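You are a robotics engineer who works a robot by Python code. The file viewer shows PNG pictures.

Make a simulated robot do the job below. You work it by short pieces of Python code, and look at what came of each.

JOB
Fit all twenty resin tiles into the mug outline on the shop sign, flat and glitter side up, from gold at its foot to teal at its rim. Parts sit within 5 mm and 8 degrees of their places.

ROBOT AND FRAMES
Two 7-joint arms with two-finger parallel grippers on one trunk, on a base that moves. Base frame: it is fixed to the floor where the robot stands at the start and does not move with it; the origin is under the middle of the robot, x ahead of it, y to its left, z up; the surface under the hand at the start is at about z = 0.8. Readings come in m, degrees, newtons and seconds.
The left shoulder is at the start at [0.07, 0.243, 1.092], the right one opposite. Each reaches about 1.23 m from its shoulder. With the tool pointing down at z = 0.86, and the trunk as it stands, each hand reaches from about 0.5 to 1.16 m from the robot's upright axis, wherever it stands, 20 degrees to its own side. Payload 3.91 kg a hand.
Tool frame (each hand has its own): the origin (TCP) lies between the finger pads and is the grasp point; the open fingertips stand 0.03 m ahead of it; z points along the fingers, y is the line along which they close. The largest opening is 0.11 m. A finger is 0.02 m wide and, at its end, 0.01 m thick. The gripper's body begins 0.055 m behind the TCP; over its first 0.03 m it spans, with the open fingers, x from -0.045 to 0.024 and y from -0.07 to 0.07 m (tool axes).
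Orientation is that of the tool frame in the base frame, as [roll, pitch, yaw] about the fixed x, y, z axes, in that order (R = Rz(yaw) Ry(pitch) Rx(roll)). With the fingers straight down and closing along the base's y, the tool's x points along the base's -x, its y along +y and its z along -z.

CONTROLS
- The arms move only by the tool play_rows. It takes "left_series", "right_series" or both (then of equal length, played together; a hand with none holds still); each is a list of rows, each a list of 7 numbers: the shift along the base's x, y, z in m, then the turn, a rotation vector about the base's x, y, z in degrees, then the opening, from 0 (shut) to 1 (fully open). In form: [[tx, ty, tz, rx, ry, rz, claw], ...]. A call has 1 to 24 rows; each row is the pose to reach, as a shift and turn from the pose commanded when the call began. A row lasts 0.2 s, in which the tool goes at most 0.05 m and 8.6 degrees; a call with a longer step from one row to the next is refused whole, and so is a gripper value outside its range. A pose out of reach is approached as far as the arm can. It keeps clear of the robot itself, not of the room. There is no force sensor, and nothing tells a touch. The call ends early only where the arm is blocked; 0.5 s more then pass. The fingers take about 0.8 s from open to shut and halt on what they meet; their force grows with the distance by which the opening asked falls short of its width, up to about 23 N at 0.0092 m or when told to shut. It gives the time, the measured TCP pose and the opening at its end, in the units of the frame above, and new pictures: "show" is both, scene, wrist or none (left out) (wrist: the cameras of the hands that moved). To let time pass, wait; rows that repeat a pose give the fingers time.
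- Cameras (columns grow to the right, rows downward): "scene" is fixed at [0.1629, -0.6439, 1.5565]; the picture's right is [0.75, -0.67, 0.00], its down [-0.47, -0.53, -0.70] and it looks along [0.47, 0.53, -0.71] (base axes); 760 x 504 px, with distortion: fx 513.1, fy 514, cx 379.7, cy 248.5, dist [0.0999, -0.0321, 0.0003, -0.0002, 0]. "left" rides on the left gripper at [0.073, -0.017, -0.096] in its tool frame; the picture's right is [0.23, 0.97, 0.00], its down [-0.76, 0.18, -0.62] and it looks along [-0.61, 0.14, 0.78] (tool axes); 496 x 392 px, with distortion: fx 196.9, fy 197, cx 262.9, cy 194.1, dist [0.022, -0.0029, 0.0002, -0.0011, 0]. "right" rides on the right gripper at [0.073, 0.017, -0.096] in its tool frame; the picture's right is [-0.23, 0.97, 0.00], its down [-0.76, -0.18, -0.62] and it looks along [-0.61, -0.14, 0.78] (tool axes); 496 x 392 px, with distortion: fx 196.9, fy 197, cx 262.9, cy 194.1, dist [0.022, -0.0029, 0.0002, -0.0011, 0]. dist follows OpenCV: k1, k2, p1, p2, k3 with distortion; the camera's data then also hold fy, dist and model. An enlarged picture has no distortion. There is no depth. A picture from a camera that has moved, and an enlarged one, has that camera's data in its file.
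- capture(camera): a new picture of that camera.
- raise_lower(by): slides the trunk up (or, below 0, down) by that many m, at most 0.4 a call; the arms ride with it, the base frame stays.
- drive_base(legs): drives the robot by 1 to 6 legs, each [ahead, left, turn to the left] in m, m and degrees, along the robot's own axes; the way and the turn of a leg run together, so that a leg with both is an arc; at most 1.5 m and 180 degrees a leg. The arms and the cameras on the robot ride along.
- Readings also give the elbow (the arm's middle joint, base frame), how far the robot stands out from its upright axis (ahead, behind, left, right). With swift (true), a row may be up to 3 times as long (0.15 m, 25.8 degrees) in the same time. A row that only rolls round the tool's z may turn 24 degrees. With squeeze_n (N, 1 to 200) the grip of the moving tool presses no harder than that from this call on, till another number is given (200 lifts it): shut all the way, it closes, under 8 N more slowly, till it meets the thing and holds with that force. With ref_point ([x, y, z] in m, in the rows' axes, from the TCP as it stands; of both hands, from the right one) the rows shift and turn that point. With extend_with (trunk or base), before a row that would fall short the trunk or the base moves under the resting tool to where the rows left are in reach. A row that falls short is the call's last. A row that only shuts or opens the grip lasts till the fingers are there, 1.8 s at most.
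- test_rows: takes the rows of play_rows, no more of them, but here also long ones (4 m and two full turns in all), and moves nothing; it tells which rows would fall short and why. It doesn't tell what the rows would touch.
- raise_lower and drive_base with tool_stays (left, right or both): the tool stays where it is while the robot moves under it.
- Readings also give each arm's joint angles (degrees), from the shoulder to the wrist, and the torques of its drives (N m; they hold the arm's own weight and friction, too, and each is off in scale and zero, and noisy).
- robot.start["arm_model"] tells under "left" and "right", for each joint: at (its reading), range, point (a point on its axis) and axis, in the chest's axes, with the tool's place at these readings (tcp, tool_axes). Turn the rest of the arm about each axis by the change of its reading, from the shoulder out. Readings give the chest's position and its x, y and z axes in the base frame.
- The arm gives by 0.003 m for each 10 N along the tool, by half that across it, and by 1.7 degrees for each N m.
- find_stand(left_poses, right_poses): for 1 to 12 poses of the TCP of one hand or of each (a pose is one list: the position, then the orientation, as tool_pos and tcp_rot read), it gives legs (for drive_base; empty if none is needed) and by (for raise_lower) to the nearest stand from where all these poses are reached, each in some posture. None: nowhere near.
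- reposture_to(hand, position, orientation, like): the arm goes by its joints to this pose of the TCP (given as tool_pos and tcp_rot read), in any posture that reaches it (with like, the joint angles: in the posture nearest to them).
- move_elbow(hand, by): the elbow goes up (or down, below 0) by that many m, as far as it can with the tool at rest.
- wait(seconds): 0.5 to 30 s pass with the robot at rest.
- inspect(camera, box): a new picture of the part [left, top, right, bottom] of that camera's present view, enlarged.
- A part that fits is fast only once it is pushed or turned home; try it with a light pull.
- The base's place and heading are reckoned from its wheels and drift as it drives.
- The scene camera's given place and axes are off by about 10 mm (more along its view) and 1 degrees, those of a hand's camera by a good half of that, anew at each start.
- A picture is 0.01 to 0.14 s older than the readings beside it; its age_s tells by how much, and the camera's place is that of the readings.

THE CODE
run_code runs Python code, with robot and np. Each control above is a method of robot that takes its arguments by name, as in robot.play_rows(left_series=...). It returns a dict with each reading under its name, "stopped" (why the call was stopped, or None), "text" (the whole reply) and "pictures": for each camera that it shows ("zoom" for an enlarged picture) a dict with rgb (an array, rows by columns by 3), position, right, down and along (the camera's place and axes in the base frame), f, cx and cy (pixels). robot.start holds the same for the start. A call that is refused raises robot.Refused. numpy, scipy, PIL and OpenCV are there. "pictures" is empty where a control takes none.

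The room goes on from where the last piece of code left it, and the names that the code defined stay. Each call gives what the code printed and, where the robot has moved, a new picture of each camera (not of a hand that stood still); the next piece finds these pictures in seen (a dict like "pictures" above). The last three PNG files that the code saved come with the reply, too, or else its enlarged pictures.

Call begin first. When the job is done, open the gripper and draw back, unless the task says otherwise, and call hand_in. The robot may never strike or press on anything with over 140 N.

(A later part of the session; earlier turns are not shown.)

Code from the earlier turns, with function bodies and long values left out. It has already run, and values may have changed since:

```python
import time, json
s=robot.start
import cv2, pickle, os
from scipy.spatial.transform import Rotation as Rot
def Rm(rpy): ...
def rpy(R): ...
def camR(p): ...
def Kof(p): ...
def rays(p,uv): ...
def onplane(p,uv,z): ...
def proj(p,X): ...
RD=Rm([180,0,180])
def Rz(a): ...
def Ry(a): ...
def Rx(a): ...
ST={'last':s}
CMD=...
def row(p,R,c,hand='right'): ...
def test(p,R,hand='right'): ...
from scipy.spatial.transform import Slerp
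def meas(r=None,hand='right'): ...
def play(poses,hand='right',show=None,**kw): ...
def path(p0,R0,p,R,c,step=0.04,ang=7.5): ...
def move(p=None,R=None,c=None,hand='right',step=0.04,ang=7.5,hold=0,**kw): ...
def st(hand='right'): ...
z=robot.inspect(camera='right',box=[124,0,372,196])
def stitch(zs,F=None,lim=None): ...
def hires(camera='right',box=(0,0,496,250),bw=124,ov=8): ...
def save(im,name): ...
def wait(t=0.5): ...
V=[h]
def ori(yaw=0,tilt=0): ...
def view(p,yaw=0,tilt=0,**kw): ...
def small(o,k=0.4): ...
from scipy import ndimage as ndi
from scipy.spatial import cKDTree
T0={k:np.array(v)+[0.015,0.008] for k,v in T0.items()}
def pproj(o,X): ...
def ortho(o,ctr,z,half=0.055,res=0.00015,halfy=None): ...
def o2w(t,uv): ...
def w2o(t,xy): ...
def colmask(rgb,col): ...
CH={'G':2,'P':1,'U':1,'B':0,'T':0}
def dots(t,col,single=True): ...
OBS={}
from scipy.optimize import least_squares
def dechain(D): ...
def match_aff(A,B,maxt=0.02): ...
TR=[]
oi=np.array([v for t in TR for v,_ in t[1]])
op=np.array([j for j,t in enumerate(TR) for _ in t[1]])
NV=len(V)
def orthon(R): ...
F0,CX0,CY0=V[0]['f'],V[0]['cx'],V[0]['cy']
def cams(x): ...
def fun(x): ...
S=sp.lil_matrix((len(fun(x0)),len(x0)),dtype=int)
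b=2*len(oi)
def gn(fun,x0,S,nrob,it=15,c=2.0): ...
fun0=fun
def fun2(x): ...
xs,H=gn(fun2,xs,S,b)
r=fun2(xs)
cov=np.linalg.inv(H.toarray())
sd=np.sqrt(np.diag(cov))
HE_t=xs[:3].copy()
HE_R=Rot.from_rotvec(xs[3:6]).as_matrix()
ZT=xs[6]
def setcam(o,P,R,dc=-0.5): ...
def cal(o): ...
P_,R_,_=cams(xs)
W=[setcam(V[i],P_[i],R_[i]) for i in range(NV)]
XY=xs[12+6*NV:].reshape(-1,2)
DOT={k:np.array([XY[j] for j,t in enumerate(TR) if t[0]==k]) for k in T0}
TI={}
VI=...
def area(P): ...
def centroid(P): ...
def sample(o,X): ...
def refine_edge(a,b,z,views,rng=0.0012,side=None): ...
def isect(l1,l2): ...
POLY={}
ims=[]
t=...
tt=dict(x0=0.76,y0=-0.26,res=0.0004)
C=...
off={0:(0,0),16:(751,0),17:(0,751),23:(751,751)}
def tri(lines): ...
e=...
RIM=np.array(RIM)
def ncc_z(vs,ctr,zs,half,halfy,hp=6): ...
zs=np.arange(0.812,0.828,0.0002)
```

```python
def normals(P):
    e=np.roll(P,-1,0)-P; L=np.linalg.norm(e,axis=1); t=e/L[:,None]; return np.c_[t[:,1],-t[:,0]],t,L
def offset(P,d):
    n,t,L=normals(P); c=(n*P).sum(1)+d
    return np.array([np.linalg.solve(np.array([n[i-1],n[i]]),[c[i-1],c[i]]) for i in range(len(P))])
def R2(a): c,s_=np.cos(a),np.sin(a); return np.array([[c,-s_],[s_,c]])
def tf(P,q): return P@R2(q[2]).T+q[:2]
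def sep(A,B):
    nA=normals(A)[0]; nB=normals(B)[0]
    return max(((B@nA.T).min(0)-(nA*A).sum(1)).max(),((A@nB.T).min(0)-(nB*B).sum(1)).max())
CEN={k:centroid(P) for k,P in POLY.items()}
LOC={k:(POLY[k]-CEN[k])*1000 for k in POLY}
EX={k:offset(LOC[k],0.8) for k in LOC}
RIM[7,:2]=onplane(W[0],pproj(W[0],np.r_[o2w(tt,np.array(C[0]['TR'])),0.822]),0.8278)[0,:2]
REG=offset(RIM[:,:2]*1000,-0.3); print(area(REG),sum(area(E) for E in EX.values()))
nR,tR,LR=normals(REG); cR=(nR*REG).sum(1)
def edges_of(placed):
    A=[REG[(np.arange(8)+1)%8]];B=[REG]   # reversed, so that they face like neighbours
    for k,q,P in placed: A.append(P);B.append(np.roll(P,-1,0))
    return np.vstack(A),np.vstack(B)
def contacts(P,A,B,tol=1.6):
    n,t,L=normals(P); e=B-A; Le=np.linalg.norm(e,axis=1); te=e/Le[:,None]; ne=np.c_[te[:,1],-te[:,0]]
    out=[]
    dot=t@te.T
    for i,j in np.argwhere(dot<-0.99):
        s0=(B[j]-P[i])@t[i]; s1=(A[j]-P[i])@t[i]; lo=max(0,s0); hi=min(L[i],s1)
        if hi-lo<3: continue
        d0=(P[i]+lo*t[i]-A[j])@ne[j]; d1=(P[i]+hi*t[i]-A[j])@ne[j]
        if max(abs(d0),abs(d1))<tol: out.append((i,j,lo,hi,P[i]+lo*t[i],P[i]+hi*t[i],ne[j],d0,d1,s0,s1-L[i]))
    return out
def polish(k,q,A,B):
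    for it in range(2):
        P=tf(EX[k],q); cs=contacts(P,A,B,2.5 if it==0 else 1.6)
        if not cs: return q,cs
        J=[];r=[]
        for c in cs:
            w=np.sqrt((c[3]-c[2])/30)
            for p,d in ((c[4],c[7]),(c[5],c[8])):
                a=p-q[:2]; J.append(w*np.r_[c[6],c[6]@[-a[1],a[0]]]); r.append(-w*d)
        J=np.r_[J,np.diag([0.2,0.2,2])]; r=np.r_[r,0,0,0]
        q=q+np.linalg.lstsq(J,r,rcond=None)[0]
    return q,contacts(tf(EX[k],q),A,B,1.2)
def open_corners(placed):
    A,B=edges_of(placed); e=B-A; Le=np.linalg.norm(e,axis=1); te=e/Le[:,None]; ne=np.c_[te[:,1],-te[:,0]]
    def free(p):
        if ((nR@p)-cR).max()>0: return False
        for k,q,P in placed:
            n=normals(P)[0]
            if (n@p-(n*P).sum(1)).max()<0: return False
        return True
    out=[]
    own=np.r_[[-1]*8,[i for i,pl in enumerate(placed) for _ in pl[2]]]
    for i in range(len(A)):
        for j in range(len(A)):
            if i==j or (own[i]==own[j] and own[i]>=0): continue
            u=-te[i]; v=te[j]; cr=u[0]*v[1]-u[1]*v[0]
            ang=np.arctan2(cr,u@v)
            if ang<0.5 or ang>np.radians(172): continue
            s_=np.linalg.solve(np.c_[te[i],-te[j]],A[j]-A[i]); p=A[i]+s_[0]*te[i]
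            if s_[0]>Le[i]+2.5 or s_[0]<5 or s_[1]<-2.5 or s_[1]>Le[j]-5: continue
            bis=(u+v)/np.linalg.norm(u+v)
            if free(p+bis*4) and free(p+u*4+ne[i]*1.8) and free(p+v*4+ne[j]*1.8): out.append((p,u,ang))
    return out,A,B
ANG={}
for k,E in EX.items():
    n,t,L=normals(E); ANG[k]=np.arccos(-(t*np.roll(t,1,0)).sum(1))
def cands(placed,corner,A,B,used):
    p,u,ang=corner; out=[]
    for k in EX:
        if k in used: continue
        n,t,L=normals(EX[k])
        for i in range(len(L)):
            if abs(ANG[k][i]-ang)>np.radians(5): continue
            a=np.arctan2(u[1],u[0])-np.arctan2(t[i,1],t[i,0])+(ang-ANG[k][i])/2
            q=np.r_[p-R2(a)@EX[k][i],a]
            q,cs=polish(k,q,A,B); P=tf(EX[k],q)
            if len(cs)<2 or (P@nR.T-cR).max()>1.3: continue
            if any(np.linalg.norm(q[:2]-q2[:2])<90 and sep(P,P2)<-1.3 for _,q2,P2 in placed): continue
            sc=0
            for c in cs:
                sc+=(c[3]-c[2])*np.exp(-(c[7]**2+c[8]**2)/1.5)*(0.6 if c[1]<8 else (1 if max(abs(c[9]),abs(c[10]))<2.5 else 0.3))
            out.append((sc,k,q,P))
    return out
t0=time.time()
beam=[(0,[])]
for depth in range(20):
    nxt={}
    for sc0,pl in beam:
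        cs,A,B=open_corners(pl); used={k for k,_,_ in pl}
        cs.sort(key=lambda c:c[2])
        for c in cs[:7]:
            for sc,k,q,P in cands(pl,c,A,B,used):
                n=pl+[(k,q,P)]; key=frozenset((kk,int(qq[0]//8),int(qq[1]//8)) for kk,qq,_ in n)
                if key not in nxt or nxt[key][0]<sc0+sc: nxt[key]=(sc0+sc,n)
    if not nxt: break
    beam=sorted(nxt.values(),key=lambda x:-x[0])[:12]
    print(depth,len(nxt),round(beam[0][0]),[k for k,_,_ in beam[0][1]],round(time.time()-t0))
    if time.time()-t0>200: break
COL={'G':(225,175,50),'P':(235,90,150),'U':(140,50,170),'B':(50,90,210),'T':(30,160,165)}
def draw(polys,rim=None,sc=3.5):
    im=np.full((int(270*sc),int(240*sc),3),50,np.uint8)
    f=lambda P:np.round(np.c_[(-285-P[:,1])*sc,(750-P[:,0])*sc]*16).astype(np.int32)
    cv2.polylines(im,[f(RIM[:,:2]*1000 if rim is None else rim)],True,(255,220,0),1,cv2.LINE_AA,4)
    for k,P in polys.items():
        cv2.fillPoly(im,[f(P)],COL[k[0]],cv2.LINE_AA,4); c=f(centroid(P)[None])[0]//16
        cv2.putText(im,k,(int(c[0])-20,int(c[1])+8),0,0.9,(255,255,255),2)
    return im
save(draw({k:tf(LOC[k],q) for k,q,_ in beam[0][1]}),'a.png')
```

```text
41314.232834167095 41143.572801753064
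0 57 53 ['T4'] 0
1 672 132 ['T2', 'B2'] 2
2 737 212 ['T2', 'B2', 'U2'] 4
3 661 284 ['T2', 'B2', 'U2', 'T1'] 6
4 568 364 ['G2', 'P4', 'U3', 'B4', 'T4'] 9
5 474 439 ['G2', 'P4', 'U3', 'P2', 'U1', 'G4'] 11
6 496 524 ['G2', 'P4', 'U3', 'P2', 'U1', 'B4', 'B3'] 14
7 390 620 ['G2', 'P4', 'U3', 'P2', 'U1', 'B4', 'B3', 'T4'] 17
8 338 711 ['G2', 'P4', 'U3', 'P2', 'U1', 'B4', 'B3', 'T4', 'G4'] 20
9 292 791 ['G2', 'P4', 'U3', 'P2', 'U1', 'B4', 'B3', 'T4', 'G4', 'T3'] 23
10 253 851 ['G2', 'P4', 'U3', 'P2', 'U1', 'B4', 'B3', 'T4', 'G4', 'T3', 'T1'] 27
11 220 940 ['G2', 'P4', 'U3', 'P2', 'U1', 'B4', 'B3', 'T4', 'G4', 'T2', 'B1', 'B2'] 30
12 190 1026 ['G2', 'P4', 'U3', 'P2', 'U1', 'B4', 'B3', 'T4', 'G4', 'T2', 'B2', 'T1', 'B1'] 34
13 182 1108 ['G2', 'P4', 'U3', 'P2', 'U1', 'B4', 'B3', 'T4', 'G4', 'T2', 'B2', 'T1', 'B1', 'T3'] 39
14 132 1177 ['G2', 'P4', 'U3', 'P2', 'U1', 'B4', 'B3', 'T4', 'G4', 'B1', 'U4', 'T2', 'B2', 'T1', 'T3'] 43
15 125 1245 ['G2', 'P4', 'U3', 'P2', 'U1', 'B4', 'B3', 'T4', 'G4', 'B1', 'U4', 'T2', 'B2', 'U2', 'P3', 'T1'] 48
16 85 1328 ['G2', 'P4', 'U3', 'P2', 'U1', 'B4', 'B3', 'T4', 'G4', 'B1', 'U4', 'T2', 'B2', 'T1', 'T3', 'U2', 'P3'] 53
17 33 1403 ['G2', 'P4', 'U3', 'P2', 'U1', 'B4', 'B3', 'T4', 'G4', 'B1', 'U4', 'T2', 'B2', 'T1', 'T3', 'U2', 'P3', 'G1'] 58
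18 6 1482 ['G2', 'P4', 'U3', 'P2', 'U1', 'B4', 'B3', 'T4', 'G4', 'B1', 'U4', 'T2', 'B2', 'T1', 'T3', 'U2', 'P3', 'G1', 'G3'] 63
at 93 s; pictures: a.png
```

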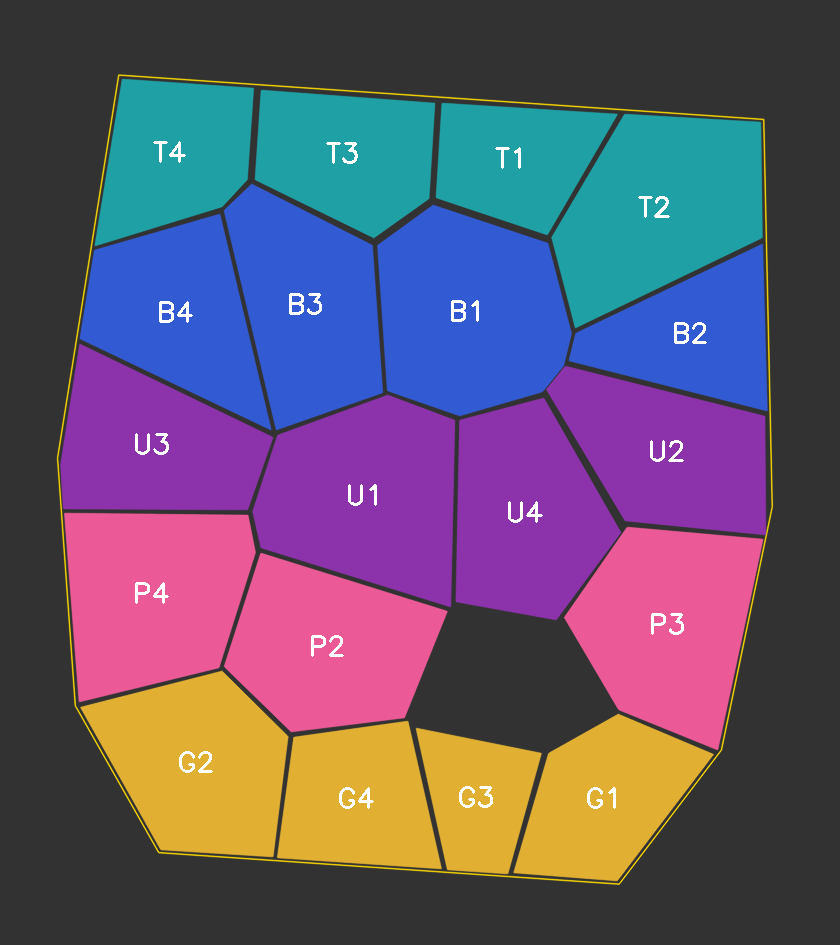

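```python
def rim_meas(o,Pin,w,zr,rng=0.0015,step=0.003,occl=None):
    # silhouette edges of the rim: returns (segment, outer?, pixel)
    out=[]; Pout=offset(Pin,w); n,t,L=normals(Pin)
    dd=np.arange(-rng-0.0004,rng+0.0004,0.00005)
    if 'f32' not in o: o['f32']=o['rgb'].astype(np.float32)
    for i in range(8):
        ss=np.arange(0.005,L[i]-0.005,step)
        for outer in (0,1):
            base=Pin[i]+ss[:,None]*t[i]+n[i]*w*outer
            sl=((o['position'][:2]-base)@n[i])/(o['position'][2]-zr)
            ok=(sl<-0.04) if outer else (sl>0.04)
            if outer and i in (5,6): ok&=(base[:,0]<0.535)|(base[:,0]>0.70)|((base[:,0]>0.575)&(base[:,0]<0.655))
            if not ok.any(): continue
            bs=base[ok]
            X=bs[:,None,None,:]+dd[None,:,None,None]*n[i]+np.array([-0.0005,0,0.0005])[None,None,:,None]*t[i]
            X=np.concatenate([X,np.full(X.shape[:3]+(1,),zr)],-1)
            front=((X[:,0,0]-o['position'])@o['along'])>0.03
            im,mk=sample(o,X.reshape(len(bs),-1,3)); im=im.reshape(len(bs),len(dd),3,3).mean(2); mk=mk.all(1)&front
            g=im[...,0]*0.7+im[...,1]*0.3
            gr=ndi.gaussian_filter1d(g,2.5,axis=1,order=1)*(-1 if outer else 1)
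            sgn=1 if outer else -1
            for a in range(len(bs)):
                if not mk[a]: continue
                j=np.argmax(gr[a,8:-8])+8
                if j in (8,len(dd)-9) or gr[a,j]<1.5: continue
                cin=im[a,np.clip(j-sgn*12,0,len(dd)-1)]; cout=im[a,np.clip(j+sgn*12,0,len(dd)-1)]
                if cin[0]<cin[2]*1.15 or cin[0]<cin[1]*0.98 or cin[1]<cin[2] or cout.max()-cout.min()>28 or cout.max()>cin[0]*0.8: continue
                dj=(gr[a,j-1]-gr[a,j+1])/(2*(gr[a,j-1]-2*gr[a,j]+gr[a,j+1]))
                p=np.r_[bs[a]+(dd[j]+dj*0.00005)*n[i],zr]
                if occl is not None and occl(p): continue
                out.append((i,outer,*pproj(o,p)))
    return np.array(out).reshape(-1,4)
def rim_res(M,P,R,f,cx,cy,Pin,w,zr):
    n=normals(Pin)[0]; i=M[:,0].astype(int)
    d=np.c_[(M[:,2]-cx)/f,(M[:,3]-cy)/f,np.ones(len(M))]@R.T
    X=P+d*((zr-P[2])/d[:,2])[:,None]
    return ((X[:,:2]-Pin[i])*n[i]).sum(1)-w*M[:,1]
PIN=RIM[:,:2].copy(); RW=0.0058; ZR=0.8278
rv=[0,1,2,5,6,9,10,11,15,16,17,22,23,24]
for it in range(2):
    MS={v:rim_meas(W[v],PIN,RW,ZR) for v in rv}
    MS={v:m for v,m in MS.items() if len(m)>10}; vs=list(MS)
    def f(x):
        Pin=x[:16].reshape(8,2); r=[];pr=[]
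        for a,v in enumerate(vs):
            d=x[18+6*a:24+6*a]; o=W[v]; R=Rot.from_rotvec(d[3:]).as_matrix()@camR(o)
            r.append(rim_res(MS[v],o['position']+d[:3],R,o['f'],o['cx'],o['cy'],Pin,x[16],x[17])/0.0001)
            nt=len({TR[j][0] for j in op[oi==v]})
            k=0.03 if nt>=3 else (0.2 if nt==2 else 0.7)
            pr.append(d/np.r_[[0.0006*k]*3,[0.001*k]*3])
        r=np.concatenate(r); f.r=r
        return np.r_[np.sign(r)*np.sqrt(np.log1p(r*r)),np.concatenate(pr)*2]
    sol=least_squares(f,np.r_[PIN.ravel(),RW,ZR,np.zeros(6*len(vs))],x_scale=1e-3)
    x=sol.x; f(x); PIN=x[:16].reshape(8,2); RW,ZR=x[16:18]
    for a,v in enumerate(vs):
        d=x[18+6*a:24+6*a]; W[v]=setcam(W[v],W[v]['position']+d[:3],Rot.from_rotvec(d[3:]).as_matrix()@camR(W[v]))
    print({v:len(m) for v,m in MS.items()},'med res mm',np.median(np.abs(f.r))*0.1,RW,ZR)
print(PIN*1000,normals(PIN)[2]*1000,area(PIN)*1e6)
# complete the layout and even out the joints
Q={k:q.copy() for k,q,_ in beam[0][1]}
pl=beam[0][1]; A,B=edges_of(pl); best=None
ctr=np.array([750-678/3.5,-285-505/3.5])
for a in np.radians(np.arange(0,360,3)):
    P=tf(LOC['P1'],np.r_[ctr,a]); sc=sum(min(0,sep(P,tf(LOC[k],Q[k]))-1.5)**2 for k in ('P2','U4','P3','G1','G3'))
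    if best is None or sc<best[0]: best=(sc,np.r_[ctr,a])
Q['P1']=best[1]; print(best)
KS=list(T0)
def pairs(Q,tol=5):
    prs=[]; PP={k:tf(LOC[k],Q[k]) for k in KS}; PP['rim']=PIN[::-1]*1000
    for k in KS:
        for m in PP:
            if m==k: continue
            for c in contacts(PP[k],PP[m],np.roll(PP[m],-1,0),tol):
                if c[3]-c[2]>4: prs.append((k,c[0],c[2],c[3],m,c[1]))
    return prs
def gaps(x,prs):
    PP={k:tf(LOC[k],x[3*i:3*i+3]) for i,k in enumerate(KS)}; PP['rim']=PIN[::-1]*1000; NN={k:normals(P) for k,P in PP.items()}
    return np.array([[(PP[k][i]+s_*NN[k][1][i]-PP[m][j])@NN[m][0][j] for s_ in (lo,hi)] for k,i,lo,hi,m,j in prs])
def layout():
    global Q
    for it in range(2):
        prs=pairs(Q); isr=np.array([p[4]=='rim' for p in prs])
        f=lambda x:((gaps(x,prs)-np.where(isr,x[-1],x[-2])[:,None])*np.where(isr,1.4,1)[:,None]).ravel()
        x=least_squares(f,np.r_[np.concatenate([Q[k] for k in KS]),1.5,1.0]).x
        Q={k:x[3*i:3*i+3] for i,k in enumerate(KS)}
    g=gaps(x,prs); print('gap',x[-2:],'std',g[~isr].std(),g[isr].std(),'min',g[~isr].min(),g[isr].min())
    for p,gg in zip(prs,g):
        if np.abs(gg-(x[-1] if p[4]=='rim' else x[-2])).max()>0.4 and p[0]<p[4]: print(p[0],p[1],p[4],p[5],gg)
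layout()
save(draw({k:tf(LOC[k],Q[k]) for k in KS},PIN*1000),'a.png')
```

```text
{0: 124, 1: 79, 2: 31, 5: 33, 6: 107, 9: 80, 10: 62, 11: 148, 15: 79, 16: 137, 17: 161, 22: 40, 23: 165, 24: 166} med res mm 0.03487091853976789 0.005814588877145194 0.8280588184641045
{0: 123, 1: 79, 2: 33, 5: 32, 6: 108, 9: 80, 10: 61, 11: 150, 15: 77, 16: 139, 17: 161, 22: 41, 23: 165, 24: 165} med res mm 0.03241827645336561 0.005834661345773082 0.8280828788243544
[[ 728.9787 -318.1219]
 [ 619.192  -300.5911]
 [ 548.5005 -305.808 ]
 [ 506.3492 -329.2952]
 [ 497.3263 -461.6994]
 [ 535.9988 -490.7104]
 [ 605.3944 -505.4583]
 [ 716.3404 -502.9247]] [111.1776  70.8837  48.2533 132.7113  48.3447  70.9453 110.9749 185.2344] 41756.63137071517
(np.float64(6.3972542551973035), array([ 556.2857, -429.2857,    5.1313]))
gap [1.8333 1.1697] std 0.21617313323038392 0.18262746498041235 min 1.3093876880870574 0.8274408774833903
B1 7 U1 1 [1.9048 2.2641]
B1 6 B3 4 [1.6251 1.3768]
U2 4 rim 0 [1.5712 1.2712]
B3 1 T4 2 [1.8062 1.3094]
P4 2 U1 4 [2.326  1.9724]
T3 1 T4 3 [2.1089 2.2474]
at 93 s; pictures: a.png
```

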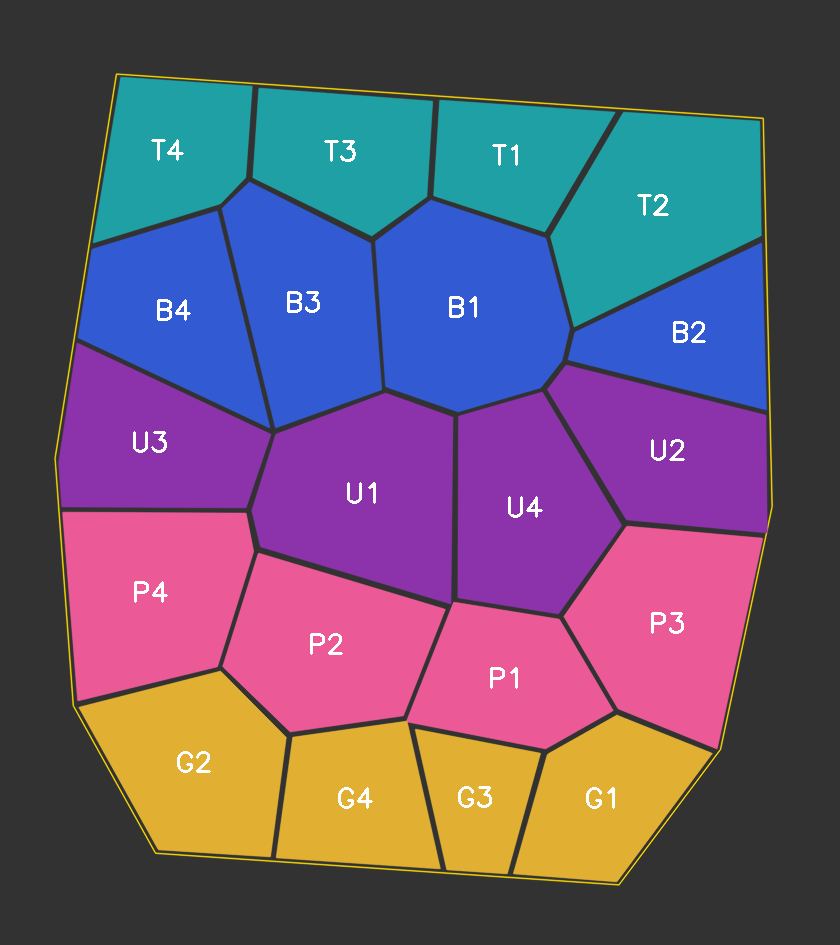

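```python
pickle.dump(dict(POLY=POLY,DOT=DOT,Q=Q,PIN=PIN,RW=RW,ZR=ZR,ZT=ZT,HE_t=HE_t,HE_R=HE_R,CEN=CEN),open('model.pkl','wb'))
move([0.55,-0.12,0.93],ori(0,0)); 
FV=[]
for c in (1.0,0.5,0.15):
    move(c=c); wait(0.8); st()
    o=hires(box=(150,115,390,240),bw=84); FV.append(o); print(o['f'],o['cx'],o['cy'],o['rgb'].shape)
save(FV[1],'a.png'); save(FV[2],'b.png')
p,R=meas(); u=proj(sc,p+[0,0,-0.02])[0]
z=robot.inspect(camera='scene',box=[int(u[0]-63),int(u[1]-42),int(u[0]+63),int(u[1]+42)])['pictures']['zoom']; save(z,'c.png')
# nominal mount from the readings
Ms=[];ts_=[]
for o in V:
    p,R=meas(o['reading']); Ms.append(R.T@orthon(camR(o))); ts_.append(R.T@(o['position']-p))
MR=Rot.from_matrix(np.array(Ms)).mean().as_matrix(); Mt=np.mean(ts_,0); print(MR,Mt,np.std(ts_,0),np.degrees(Rot.from_matrix(np.array(Ms)@MR.T).as_rotvec().std(0)))
```

```text
t 96.5 pos [ 0.5477 -0.119   0.9334] rot [179.9, 0.1, 179.9] w 0.1099 err [-2.3  1.   3.4] [ 0.1 -0.1 -0.1] q [117.9, 42.8, -116.6, 132.3, -79.5, 71.7, -96.8] elb [0.4472, -0.5846, 1.2764] chest [0.0046, -0.0023, 1.0935] base [-0.0016, -0.0025, 0.1]
1159.7000000000003 662.3855848861285 464.29963814939265 (734, 1409, 3)
t 98.1 pos [ 0.5485 -0.1182  0.9321] rot [179.7, 0.0, 179.8] w 0.0553 err [-1.5  1.8  2.1] [ 0.3 -0.  -0.2] q [117.8, 42.9, -116.5, 132.3, -79.5, 71.6, -96.8] elb [0.4497, -0.5875, 1.2748] chest [0.0045, -0.0023, 1.0935] base [-0.0016, -0.0025, 0.1]
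1159.7000000000003 662.3855848861285 464.29963814939265 (734, 1409, 3)
t 99.7 pos [ 0.5496 -0.1181  0.9322] rot [180.0, 0.3, 179.9] w 0.0162 err [-0.4  1.9  2.2] [-0.  -0.3 -0.1] q [117.9, 42.8, -116.6, 132.4, -79.7, 71.7, -96.6] elb [0.4486, -0.5845, 1.2755] chest [0.0045, -0.0023, 1.0935] base [-0.0016, -0.0025, 0.1]
1159.7000000000003 662.3855848861285 464.29963814939265 (734, 1409, 3)
Traceback (most recent call last):
  File "code18", line 9, in <module>
    p,R=meas(); u=proj(sc,p+[0,0,-0.02])[0]
                  ~~~~^^^^^^^^^^^^^^^^^^
  File "code2", line 20, in proj
    c=(X-p['position'])@camR(p)
         ~^^^^^^^^^^^^
IndexError: invalid index to scalar variable.
at 100 s; pictures: scene, right, a.png, b.png
```

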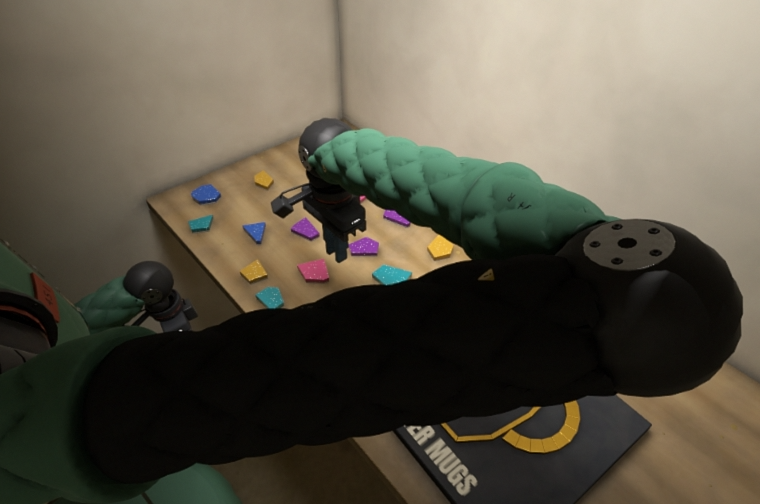

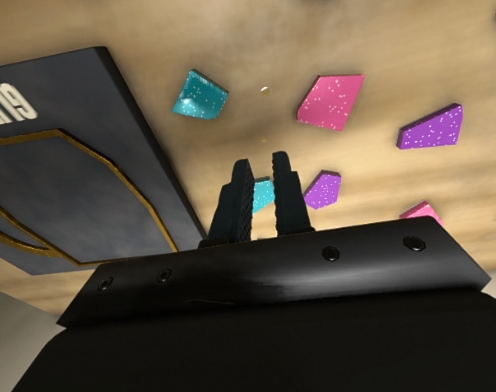

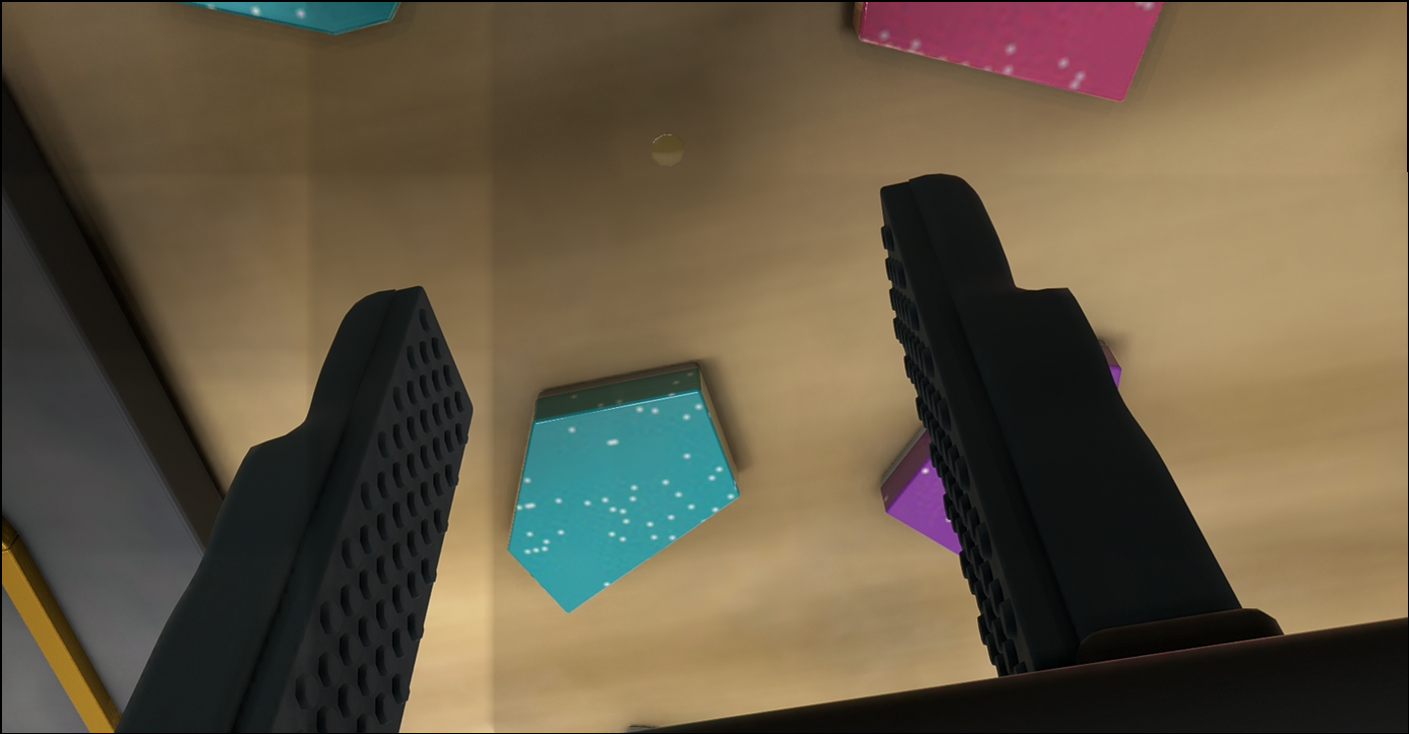

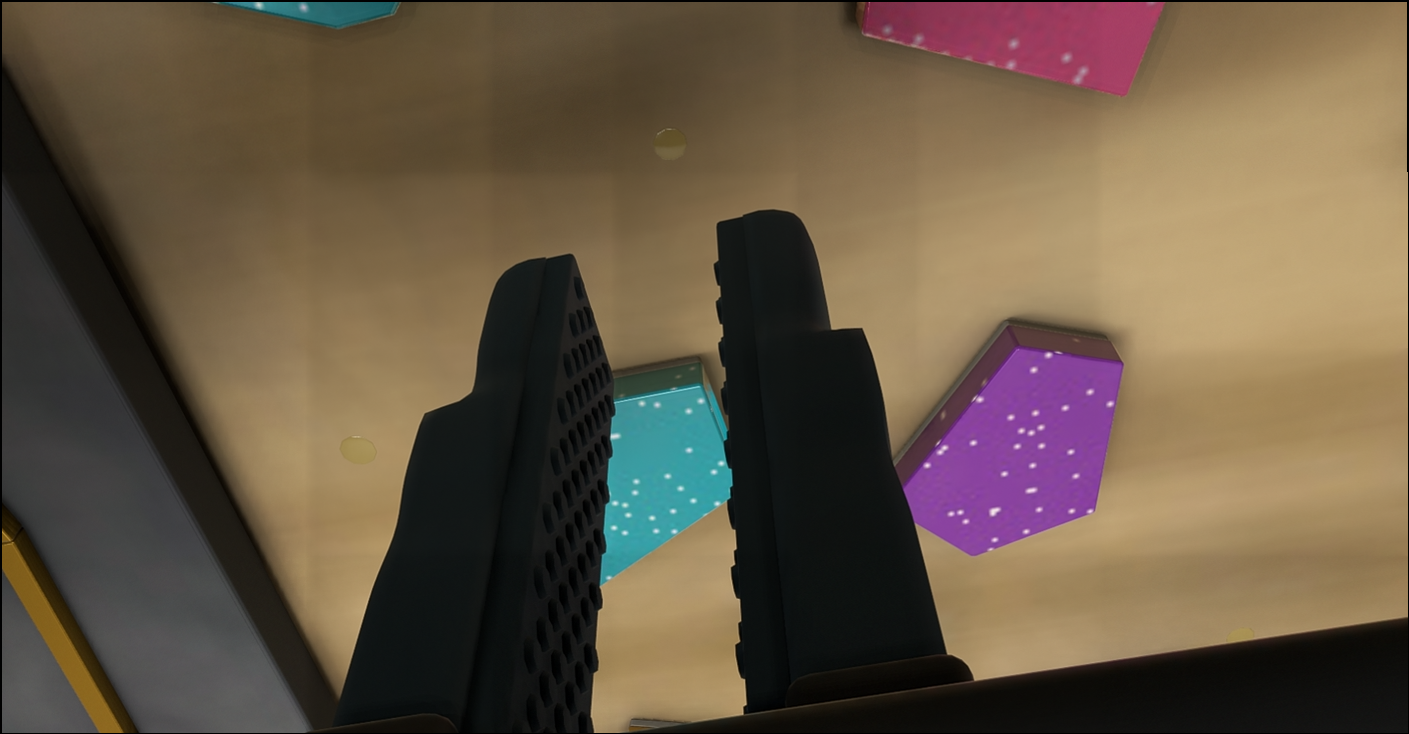

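```python
SC=s['pictures']['scene']
Ms=[];ts_=[]
for o in V:
    p,R=meas(o['reading']); Ms.append(R.T@orthon(camR(o))); ts_.append(R.T@(o['position']-p))
MR=Rot.from_matrix(np.array(Ms)).mean().as_matrix(); Mt=np.mean(ts_,0); print(MR,Mt,np.std(ts_,0),np.degrees(Rot.from_matrix(np.array(Ms)@MR.T).as_rotvec().std(0)))
CR=MR@HE_R; Ct=Mt+MR@HE_t; print('camera in tool',Ct)
def corner(o,uv,r=5):
    return np.array(uv,float)
def ray_t(o,uv): return CR@np.array([(uv[0]-o['cx']+0.5)/o['f'],(uv[1]-o['cy']+0.5)/o['f'],1])
obs={'Ln':[(V[4],(722,673),-.1099),(FV[1],(421,286),-.0553),(FV[2],(572,253),-.0162)],
'Lf':[(V[4],(767,751),-.1099),(FV[1],(473,408),-.0553)],
'Rn':[(V[4],(1337,542),.1099),(FV[1],(880,188),.0553),(FV[2],(716,222),.0162)]}
for k,L in obs.items():
    X,e=tri([(Ct-np.array([0,w/2,0]),ray_t(o,uv)) for o,uv,w in L]); print(k,X*1000,np.round(e,2))
# walls and table edges
def edgept(v,uv,z): return onplane(W[v],uv,z)[0]
print('left table edge',edgept(3,(1616,18),0.802),edgept(3,(1560,640),0.802),edgept(4,(1690,10),0.802),edgept(4,(1604,690),0.802))
ims=[ortho(W[v],(0.91,y),0.802,half=0.06,halfy=0.05,res=0.0003)['rgb'] for v,y in ((11,-0.29),(12,-0.04),(18,-0.15),(9,-0.15))]
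save(np.hstack(ims),'a.png')
print({k:CEN[k].round(3).tolist() for k in KS})
```

```text
[[-0.2273 -0.7613 -0.6073]
 [ 0.9738 -0.1778 -0.1415]
 [-0.0002 -0.6235  0.7818]] [ 0.0728  0.0167 -0.0958] [0.0009 0.0007 0.0008] [0.0744 0.0687 0.0588]
camera in tool [ 0.0726  0.018  -0.0975]
Ln [10.1641 -0.7945 27.9983] [0.06 0.11 0.09]
Lf [-8.808  -0.5311 27.9977] [0.05 0.05]
Rn [ 9.8281  0.6343 28.7565] [0.04 0.04 0.07]
left table edge [0.3974 0.3822 0.802 ] [0.5696 0.3823 0.802 ] [0.5692 0.3807 0.802 ] [0.7626 0.3799 0.802 ]
{'B1': [0.501, 0.303], 'G1': [0.628, 0.266], 'P1': [0.763, 0.23], 'P2': [0.877, 0.078], 'P3': [0.753, 0.086], 'U1': [0.88, -0.028], 'U2': [0.779, -0.03], 'T1': [0.445, 0.219], 'B2': [0.519, 0.125], 'U3': [0.602, 0.063], 'U4': [0.661, -0.06], 'G2': [0.778, -0.163], 'G3': [0.901, -0.134], 'B3': [0.861, -0.269], 'G4': [0.454, 0.027], 'P4': [0.544, -0.048], 'T2': [0.649, -0.155], 'T3': [0.442, -0.051], 'T4': [0.509, -0.176], 'B4': [0.83, -0.401]}
at 100 s; pictures: a.png
```

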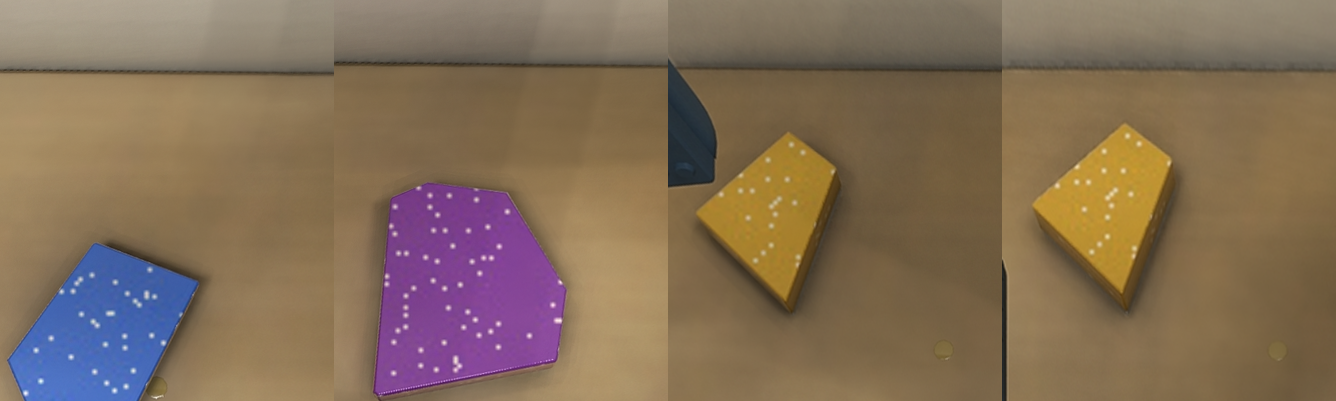

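```python
TIP=0.0282; TH=0.012; ZS=0.8220; ZP=ZS+TH; ZTAB=ZT-TH
DL={k:np.c_[DOT[k]-CEN[k],np.zeros(len(DOT[k]))] for k in KS}
for k in KS:   # keep only dots well inside the top face
    n=normals(LOC[k])[0]; d=((DL[k][:,:2]*1000)@n.T-(n*LOC[k]).sum(1)).max(1); DL[k]=DL[k][d<-1.3]
def patch(o,p,R,half,res=0.00015):
    n=int(round(2*half/res))+1; g=-half+np.arange(n)*res
    X=p+g[None,:,None]*R[:,0]+g[:,None,None]*R[:,1]
    uv=pproj(o,X).astype(np.float32); uv[((X-o['position'])@o['along'])<0.02]=-100
    im=cv2.remap(o['rgb'],uv[...,0],uv[...,1],cv2.INTER_CUBIC)
    mk=cv2.remap(o['mask'].astype(np.uint8),uv[...,0],uv[...,1],cv2.INTER_NEAREST)>0
    return im,mk,g
def blobs(im,mk,g,col):
    res=g[1]-g[0]; a=im[...,CH[col]].astype(np.float32); sg=0.00042/res
    G=cv2.GaussianBlur(a,(0,0),sg); gy,gx=np.gradient(G); gyy,gyx=np.gradient(gy); gxx=np.gradient(gx,axis=1)
    rt=np.sqrt((gxx-gyy)**2+4*gyx**2); l1=-(gxx+gyy+rt)/2*sg*sg; l2=-(gxx+gyy-rt)/2*sg*sg
    D=G-cv2.GaussianBlur(a,(0,0),sg*2)
    mk=cv2.erode(mk.astype(np.uint8),np.ones((11,11),np.uint8),borderValue=0)>0
    mx=(D==ndi.maximum_filter(D,size=7))&mk&(l1>1.8)&(D>3.5)&(l1>0.25*l2)
    r,c=np.nonzero(mx)
    dx=(D[r,c-1]-D[r,c+1])/(2*(D[r,c-1]-2*D[r,c]+D[r,c+1])-1e-9); dy=(D[r-1,c]-D[r+1,c])/(2*(D[r-1,c]-2*D[r,c]+D[r+1,c])-1e-9)
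    return np.c_[g[0]+(c+dx)*res,g[0]+(r+dy)*res]
def match_dots(o,k,p,R,dt=0.008,da=12):
    half=np.abs(LOC[k]).max()/1000+dt+0.003
    im,mk,g=patch(o,p,R,half)
    if mk.mean()<0.03: return None
    B=blobs(im,mk,g,k[0]); A=DL[k][:,:2]
    if len(B)<6: return None
    best=(0,)
    for a in np.radians(np.arange(-da,da+0.1,1.0)):
        Ar=A@R2(a).T; d=(B[None]-Ar[:,None]).reshape(-1,2); d=d[np.linalg.norm(d,axis=1)<dt]
        if len(d)<5: continue
        cnt=cKDTree(d).query_ball_point(d,0.0006,return_length=True); j=np.argmax(cnt)
        if cnt[j]>best[0]: best=(cnt[j],Ar+d[j])
    if best[0]<6: return None
    P=best[1]; tb=cKDTree(B)
    for th in (0.0008,0.0008,0.0005,0.0004,0.0003):
        dist,ix=tb.query(P); ok=dist<th
        if ok.sum()<6: return None
        c=P[ok].mean(0); X=np.c_[P[ok]-c,np.ones(ok.sum())]
        M=np.linalg.lstsq(np.r_[X,np.diag([0.002,0.002,0])],np.r_[B[ix[ok]]-P[ok],np.zeros((3,2))],rcond=None)[0]
        P=P+np.c_[P-c,np.ones(len(P))]@M
    dist,ix=tb.query(P); ok=dist<0.00025
    if ok.sum()<7: return None
    Bx=B[ix[ok]]
    return DL[k][ok],pproj(o,p+Bx@R[:,:2].T)
def fit_tile(o,k,p,R,dt=0.008,da=12,flat=False):
    for it in range(2):
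        m=match_dots(o,k,p,R,dt if it==0 else 0.0015,da if it==0 else 1)
        if m is None: return None
        X,uv=m
        def ex(x): return (p+np.r_[x[:2],0],Rz(np.degrees(x[2]))@R) if flat else (p+x[:3],Rot.from_rotvec(x[3:]).as_matrix()@R)
        def f(x):
            pp,RR=ex(x); return (pproj(o,pp+X@RR.T)-uv).ravel()
        so=least_squares(f,np.zeros(3 if flat else 6),loss='cauchy',f_scale=0.3,x_scale=[1e-3,1e-3,1e-2] if flat else [1e-3]*3+[1e-2]*3)
        p,R=ex(so.x); e=np.median(np.linalg.norm(so.fun.reshape(-1,2),axis=1))
    return dict(p=p,R=R,n=len(X),e=e,X=X,uv=uv)
def yaw_of(R): return np.degrees(np.arctan2(R[1,0],R[0,0]))
def tilt_of(R): return np.degrees(np.arccos(np.clip(R[2,2],-1,1)))
TP={k:(np.r_[CEN[k],ZT],np.eye(3)) for k in KS}
GOAL={k:(np.r_[Q[k][:2]/1000,ZP],Rz(np.degrees(Q[k][2]))) for k in KS}
for k,v in (('G2',9),('G2',8),('T1',3),('P4',5),('G3',18)):
    t0=time.time(); r=fit_tile(W[v],k,TP[k][0]+[0.002,-0.003,0.001],Rz(5)); print(k,v,r and (r['n'],len(DL[k]),round(r['e'],3),(r['p']-TP[k][0])*1000,yaw_of(r['R']),tilt_of(r['R'])),time.time()-t0)
def grasps(k):
    P=LOC[k]; n,t,L=normals(P); out=[]
    for i in range(len(P)):
        d=-(P-P[i])@n[i]; j=np.argmax(d); w=d[j]; sv=(P[j]-P[i])@t[i]; sc_=-P[i]@t[i]
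        mar=min(sv,L[i]-sv)
        a1=np.degrees(np.arccos(abs(t[j]@t[i]))); a2=np.degrees(np.arccos(abs(t[j-1]@t[i])))
        if mar>3:
            out.append(dict(i=i,c=P[i]+sv*t[i]-n[i]*w/2,n=n[i],w=w,mar=mar,off=sc_-sv,a=(round(a1),round(a2)),kind='v'))
        for j2 in range(i+1,len(P)):
            if n[i]@n[j2]<-np.cos(np.radians(9)):
                ss=sorted([(P[j2]-P[i])@t[i],(P[(j2+1)%len(P)]-P[i])@t[i]]); lo=max(0,ss[0]); hi=min(L[i],ss[1])
                if hi-lo>12:
                    sm=np.clip(sc_,min(lo+10,(lo+hi)/2),max(hi-10,(lo+hi)/2)); p0=P[i]+sm*t[i]; w2=((P[j2]-p0)@n[j2])/(-n[i]@n[j2])
                    nn=n[i]-n[j2]; nn/=np.linalg.norm(nn)
                    out.append(dict(i=i,c=p0-n[i]*w2/2,n=nn,w=w2+20*np.sqrt(1-(n[i]@n[j2])**2)/2,mar=(hi-lo)/2,off=sc_-sm,a=round(np.degrees(np.arccos(-n[i]@n[j2]))),kind='p'))
    return out
def fingers(g,ex=5,th=10):
    n=g['n']; t=np.array([-n[1],n[0]]); out=[]
    for sg in (1,-1):
        c=g['c']+sg*n*g['w']/2; R=np.array([c-11*t,c+sg*n*(th+ex)-11*t,c+sg*n*(th+ex)+11*t,c+11*t])
        out.append(R if area(R)>0 else R[::-1])
    return out
GR={}
for k in KS:
    GR[k]=grasps(k)
    for g in GR[k]:
        fs=[tf(F,Q[k]) for F in fingers(g)]
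        g['nb']={m for m in KS if m!=k and any(sep(F,tf(LOC[m],Q[m]))<0.5 for F in fs)}
        g['dir']=np.degrees(np.arctan2(g['n'][1],g['n'][0]))
for k in sorted(KS,key=lambda k:'GPUBT'.index(k[0])):
    print(k,'rot %.0f'%((np.degrees(Q[k][2])+180)%360-180))
    for j,g in enumerate(GR[k]): print('   ',j,g['kind'],'w %.0f mar %.0f off %.0f'%(g['w'],g['mar'],g['off']),g['a'],'dir %.0f'%(g['dir']%180),' '.join(sorted(g['nb'])))
```

```text
G2 9 (32, 32, np.float64(0.024), array([ 0.0228,  0.0152, -0.0352]), np.float64(-0.035570940893124015), np.float64(0.17005380143203613)) 0.29387331008911133
G2 8 (31, 32, np.float64(0.024), array([0.0019, 0.0645, 0.1422]), np.float64(0.014546854486168511), np.float64(0.04035213004648975)) 0.21387457847595215
T1 3 (11, 17, np.float64(0.065), array([ 0.0673, -0.0097, -0.8989]), np.float64(-0.22738401968058938), np.float64(3.9531474797133184)) 0.23064661026000977
P4 5 (21, 27, np.float64(0.176), array([-0.2353, -0.2618, -1.0867]), np.float64(0.294171053130364), np.float64(1.3045133323403122)) 0.27292776107788086
G3 18 (17, 17, np.float64(0.018), array([-0.0869, -0.0242,  0.1491]), np.float64(0.016482635608233386), np.float64(0.08275896289659947)) 0.18173551559448242
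G1 rot -124
    0 v w 47 mar 3 off -2 (34, 18) dir 120 P1 P3
    1 v w 38 mar 17 off -1 (21, 24) dir 177 G3 P1
G2 rot 16
    0 v w 52 mar 14 off -5 (18, 41) dir 160 P2 P4
    1 v w 48 mar 3 off 10 (41, 16) dir 119 G4 P2
    2 v w 47 mar 10 off -6 (16, 37) dir 103 G4 P2
G3 rot -147
    0 v w 38 mar 17 off -4 (8, 66) dir 135 G4 P1
    1 p w 38 mar 9 off 4 8 dir 139 P1
    2 v w 33 mar 15 off 9 (66, 28) dir 69 G1 G4 P1
G4 rot -174
    0 v w 47 mar 3 off -16 (21, 86) dir 76 G2 G3
    1 v w 41 mar 12 off -13 (12, 73) dir 170 P1 P2
    2 v w 45 mar 13 off 11 (73, 21) dir 97 G2 G3
P1 rot -67
    0 v w 54 mar 12 off 3 (52, 38) dir 135 G1 P2 P3 U1
    1 v w 37 mar 3 off -11 (2, 48) dir 56 G1 G3 P3 U4
    2 p w 37 mar 15 off 0 2 dir 57 G3 U4
P2 rot -1
    0 v w 55 mar 5 off -18 (4, 85) dir 70 P1 P4 U1 U3 U4
    1 p w 55 mar 14 off 0 4 dir 72 P1 P4
    2 v w 46 mar 23 off -3 (24, 27) dir 165 G2 G4 U1
P3 rot 134
    0 v w 61 mar 8 off 17 (83, 17) dir 41 G1 U2
    1 v w 60 mar 9 off 8 (55, 43) dir 166 P1 U2 U4
    2 v w 61 mar 11 off -15 (17, 80) dir 23 G1 U2
    3 v w 51 mar 28 off 4 (43, 23) dir 123 P1 U4
P4 rot 26
    0 v w 53 mar 9 off 19 (81, 14) dir 168 G2 U3
    1 v w 55 mar 6 off -15 (22, 73) dir 47 P2 U1 U3
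    2 v w 54 mar 5 off -21 (14, 85) dir 154 G2 U3
    3 v w 53 mar 15 off 10 (7, 22) dir 69 P2 U1
U1 rot 78
    0 v w 57 mar 26 off 5 (14, 17) dir 11 P4 U3 U4
    1 p w 52 mar 10 off 6 3 dir 83 B1 B3 P2
    2 v w 63 mar 3 off 12 (69, 37) dir 122 B1 B3 P1 P2 U4
    3 v w 52 mar 22 off 3 (37, 3) dir 85 B1 B3 P2
U2 rot 147
    0 v w 39 mar 27 off -7 (9, 45) dir 19 B2 P3 U4
    1 p w 39 mar 16 off 3 9 dir 23 B2 P3
    2 v w 49 mar 5 off -5 (45, 30) dir 154 B2 P3 U4
U3 rot -17
    0 v w 47 mar 4 off 21 (81, 25) dir 17 B4 P4
    1 v w 44 mar 16 off -15 (25, 61) dir 172 B4 P4
    2 v w 59 mar 17 off 8 (73, 10) dir 99 B3 U1
U4 rot -140
    0 v w 62 mar 12 off 1 (38, 25) dir 156 B1 P1 P3
    1 v w 47 mar 21 off -5 (31, 35) dir 50 P3 U1 U2
    2 v w 62 mar 14 off 1 (25, 50) dir 131 B1 B2 P1 U2
    3 v w 51 mar 6 off 12 (50, 31) dir 81 P1 P2 P3 U1 U2
B1 rot 96
    0 v w 60 mar 9 off 1 (20, 34) dir 101 T1 T3 U4
    1 v w 63 mar 3 off 1 (43, 15) dir 136 B2 B3 T3 U2 U4
    2 v w 55 mar 8 off 7 (34, 1) dir 66 T1 T2 U1 U4
    3 p w 55 mar 11 off -3 1 dir 66 T1 U1 U4
    4 v w 61 mar 6 off 4 (15, 20) dir 120 T1 T3 U2 U4
    5 v w 53 mar 13 off -8 (11, 17) dir 178 B2 B3 T2 U2
B2 rot -152
    0 v w 43 mar 19 off 10 (66, 40) dir 177 T2 U2
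    1 v w 46 mar 13 off -13 (40, 74) dir 138 T2 U2
    2 v w 56 mar 16 off 6 (74, 16) dir 63 B1 U2 U4
B3 rot -139
    0 v w 39 mar 20 off 13 (50, 9) dir 63 B1 B4 T3
    1 v w 68 mar 15 off 3 (24, 46) dir 159 T3 T4 U1
B4 rot -68
    0 v w 49 mar 21 off 1 (42, 51) dir 42 B3 T3 T4 U3
    1 v w 47 mar 25 off 0 (51, 23) dir 171 B3 U3
    2 v w 63 mar 4 off 16 (87, 42) dir 85 B3 T4 U1 U3
T1 rot -80
    0 v w 45 mar 17 off -3 (27, 64) dir 139 T2 T3
    1 v w 35 mar 18 off 10 (64, 14) dir 76 B1 T2
T2 rot 177
    0 v w 52 mar 11 off 8 (31, 34) dir 63 B2 T1
    1 v w 49 mar 20 off -3 (34, 29) dir 29 B2 T1
T3 rot 173
    0 v w 40 mar 14 off 9 (40, 22) dir 3 B1 B3
    1 p w 50 mar 13 off 1 0 dir 93 B3 T1 T4
T4 rot -138
    0 v w 40 mar 22 off -4 (5, 34) dir 38 B3 T3
    1 p w 40 mar 11 off 6 5 dir 41 T3
    2 v w 43 mar 16 off 8 (63, 21) dir 155 B4
    3 v w 45 mar 4 off -5 (34, 50) dir 4 B3 B4 T3
at 100 s; pictures: none, as the robot has not moved
```

```python
def toolpose(o):
    R=camR(o)@CR.T; return o['position']-R@Ct,R
def hullmask(o,X,m,val=0):
    uv=pproj(o,X)
    if (((X-o['position'])@o['along'])<0.01).any(): return
    cv2.fillConvexPoly(m,cv2.convexHull(np.round(np.clip(uv,-2e4,2e4)).astype(np.int32)),val)
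def boxpts(xs,ys,zs): return np.array([[x,y,z] for x in xs for y in ys for z in zs],float)
def prism(k,p,R,gr=0.6,h=TH):
    P=offset(LOC[k],gr)/1000
    return p+np.r_[np.c_[P,np.zeros(len(P))],np.c_[P,np.full(len(P),-h)]]@R.T
def look(box=(0,0,496,250),bw=124):
    o=cal(hires(box=box,bw=bw)); w=ST['last']['right_width']; p,R=toolpose(o)
    m=ndi.binary_erosion(o['valid'],iterations=3).astype(np.uint8)
    for sg in (1,-1):
        hullmask(o,p+boxpts((-0.0105,0.0108),(sg*(w/2-0.0003),sg*(w/2+0.012)),(-0.055,0.029))@R.T,m)
        hullmask(o,p+boxpts((-0.012,0.012),(sg*(w/2+0.002),sg*(w/2+0.022)),(-0.055,0.008))@R.T,m)
    B=np.array([(200,1065),(680,988),(1470,870),(1690,845),(1860,960),(1950,1100),(200,1400)],float)
    B=(B-[CX0,CY0])/F0*o['f']+[o['cx'],o['cy']]; cv2.fillPoly(m,[B.astype(np.int32)],0)
    o['mask']=m>0; o['w']=w
    return o
PB=(150,70,382,245)
def settle(t=0.6): wait(t)
def nudge(dp,dR=None,step=0.01,ang=4,t=0.6,c=None):
    p0,R0,_=CMD['right']; move(p0+dp,R0 if dR is None else dR@R0,c=c,step=step,ang=ang); settle(t)
def err_to(o,pd,Rd):
    p,R=toolpose(o); return pd-p,Rd@R.T
def rv(R): return Rot.from_matrix(R).as_rotvec(degrees=True)
CO=np.array([0.0023,-0.0013,-0.0016])   # command minus reading
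def grasp_pose(k,g,flip,depth,pose=None,shift=None):
    p,R=pose or TP[k]
    n=np.r_[g['n'],0]*(-1 if flip else 1); t=np.array([-g['n'][1],g['n'][0]])
    if shift is None: shift=np.clip(g['off'],-2,2)
    c=g['c']+shift*t
    y=R@n; y[2]=0; y/=np.linalg.norm(y); z=np.array([0,0,-1.]); Rt=np.c_[np.cross(y,z),y,z]
    return p+R@np.r_[c/1000,0]+[0,0,TIP-depth],Rt
def hyaw(R): return yaw_of(R@RD.T)
YAW={'y':0.0}
def travel(p,yaw,c=None,zsafe=0.91,tilt=0,step=0.04,Rfin=None):
    # up, across with an explicit way round for the wrist, then down
    p0,R0,c0=CMD['right']; c=c0 if c is None else c; p=np.asarray(p,float)
    y0=YAW['y']+((hyaw(R0)-YAW['y']+180)%360-180); ps=[]
    z=max(zsafe,p[2]); 
    if p0[2]<zsafe: ps+=path(p0,R0,np.r_[p0[:2],zsafe],R0,c0,0.02); p0=np.r_[p0[:2],zsafe]
    p1=np.r_[p[:2],z]; R1=ori(yaw,tilt) if Rfin is None else Rfin
    n=max(1,int(np.ceil(max(np.linalg.norm(p1-p0)/step,abs(yaw-y0)/7.0,np.linalg.norm(rv(Rz(-yaw)@R1@(Rz(-y0)@R0).T))/3))))
    sl=Slerp([0,1],Rot.from_matrix([Rz(-y0)@R0,Rz(-yaw)@R1]))
    for i in range(1,n+1):
        u=i/n; ps.append((p0+(p1-p0)*u,Rz(y0+(yaw-y0)*u)@sl(u).as_matrix(),c))
    if z>p[2]: ps+=path(p1,R1,p,R1,c,0.02)
    play(ps); YAW['y']=yaw; settle(0.7)
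def unwrap(y,lo,hi):
    return [y+360*i for i in (-2,-1,0,1) if lo<=y+360*i<=hi]
def options(k,gi):
    g=GR[k][gi]
    for flip in (0,1):
        a=grasp_pose(k,g,flip,0.004); b=grasp_pose(k,g,flip,0.004,GOAL[k])
        print(k,gi,'flip',flip,'pick',a[0],np.round(unwrap(hyaw(a[1]),-280,80)),'place',b[0],np.round(unwrap(hyaw(b[1]),-300,60)))
options('G1',1)
```

```text
G1 1 flip 0 pick [0.6258 0.2665 0.8381] [-93.] place [ 0.5228 -0.4559  0.8582] [-217.]
G1 1 flip 1 pick [0.6258 0.2665 0.8381] [-273.] place [ 0.5228 -0.4559  0.8582] [-37.]
at 100 s; pictures: none, as the robot has not moved
```

```python
options('G2',0)
def hover(k,gi,flip,yaw,h=0.03):
    g=GR[k][gi]; pd,Rd=grasp_pose(k,g,flip,-h)
    y=hyaw(Rd); y=yaw+((y-yaw+180)%360-180); assert abs(y-yaw)<20,(y,yaw)
    travel(pd+CO,y,c=min(1,(g['w']+26)/110)); st()
def see_tile(k,guess=None,dt=0.008,da=12,box=PB):
    o=look(box); p,R=guess or TP[k]
    r=fit_tile(o,k,p,R,dt,da); ST['o']=o
    if r is None: print('tile not found'); return o,None
    return o,r
def overlay(o,items,scale=0.6):
    im=o['rgb'].copy(); im[~o['mask']]=(im[~o['mask']]*0.8+[25,0,0]).astype(np.uint8)
    for k,p,R in items:
        cv2.polylines(im,[np.round(pproj(o,p+np.c_[LOC[k]/1000,np.zeros(len(LOC[k]))]@R.T)*16).astype(np.int32)],True,(0,255,0),1,cv2.LINE_AA,4)
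    return cv2.resize(im,None,fx=scale,fy=scale,interpolation=cv2.INTER_AREA) if scale!=1 else im
```

```text
G2 0 flip 0 pick [ 0.7782 -0.1669  0.8381] [70.] place [ 0.5325 -0.3441  0.8582] [-274.]
G2 0 flip 1 pick [ 0.7782 -0.1669  0.8381] [-110.] place [ 0.5325 -0.3441  0.8582] [-94.]
at 100 s; pictures: none, as the robot has not moved
```

```python
k='G2';gi=0;flip=1; g=GR[k][gi]
hover(k,gi,flip,-110)
for it in range(3):
    o,r=see_tile(k)
    pd,Rd=grasp_pose(k,g,flip,-0.03 if it==0 else -0.004,(r['p'],r['R'])); dp,dR=err_to(o,pd,Rd)
    print(r['n'],round(r['e'],3),'tile-map',(r['p']-TP[k][0])*1000,round(yaw_of(r['R']),2),round(tilt_of(r['R']),2),'err',dp*1000,rv(dR))
    if it==0: dp=dp-[0,0,0.026]
    if it<2: nudge(dp,Rz(rv(dR)[2])); st()
save(overlay(o,[(k,r['p'],r['R'])],0.8),'a.png')
```

```text
t 104.7 pos [ 0.7777 -0.1674  0.8715] rot [-179.7, 0.2, 70.4] w 0.0778 err [-2.7964  0.8296  0.9786] [-0.09  0.35  0.05] q [114.8, 35.5, -126.5, 102.8, -73.8, 65.7, -13.0] elb [0.4943, -0.5298, 1.2637] chest [0.006, -0.0006, 1.0903] base [-0.0016, -0.0025, 0.1]
tile not found
Traceback (most recent call last):
  File "code23", line 6, in <module>
    pd,Rd=grasp_pose(k,g,flip,-0.03 if it==0 else -0.004,(r['p'],r['R'])); dp,dR=err_to(o,pd,Rd)
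                                                          ~^^^^^
TypeError: 'NoneType' object is not subscriptable
at 105 s; pictures: scene, right, 525_zoom.png, 526_zoom.png, 527_zoom.png
```

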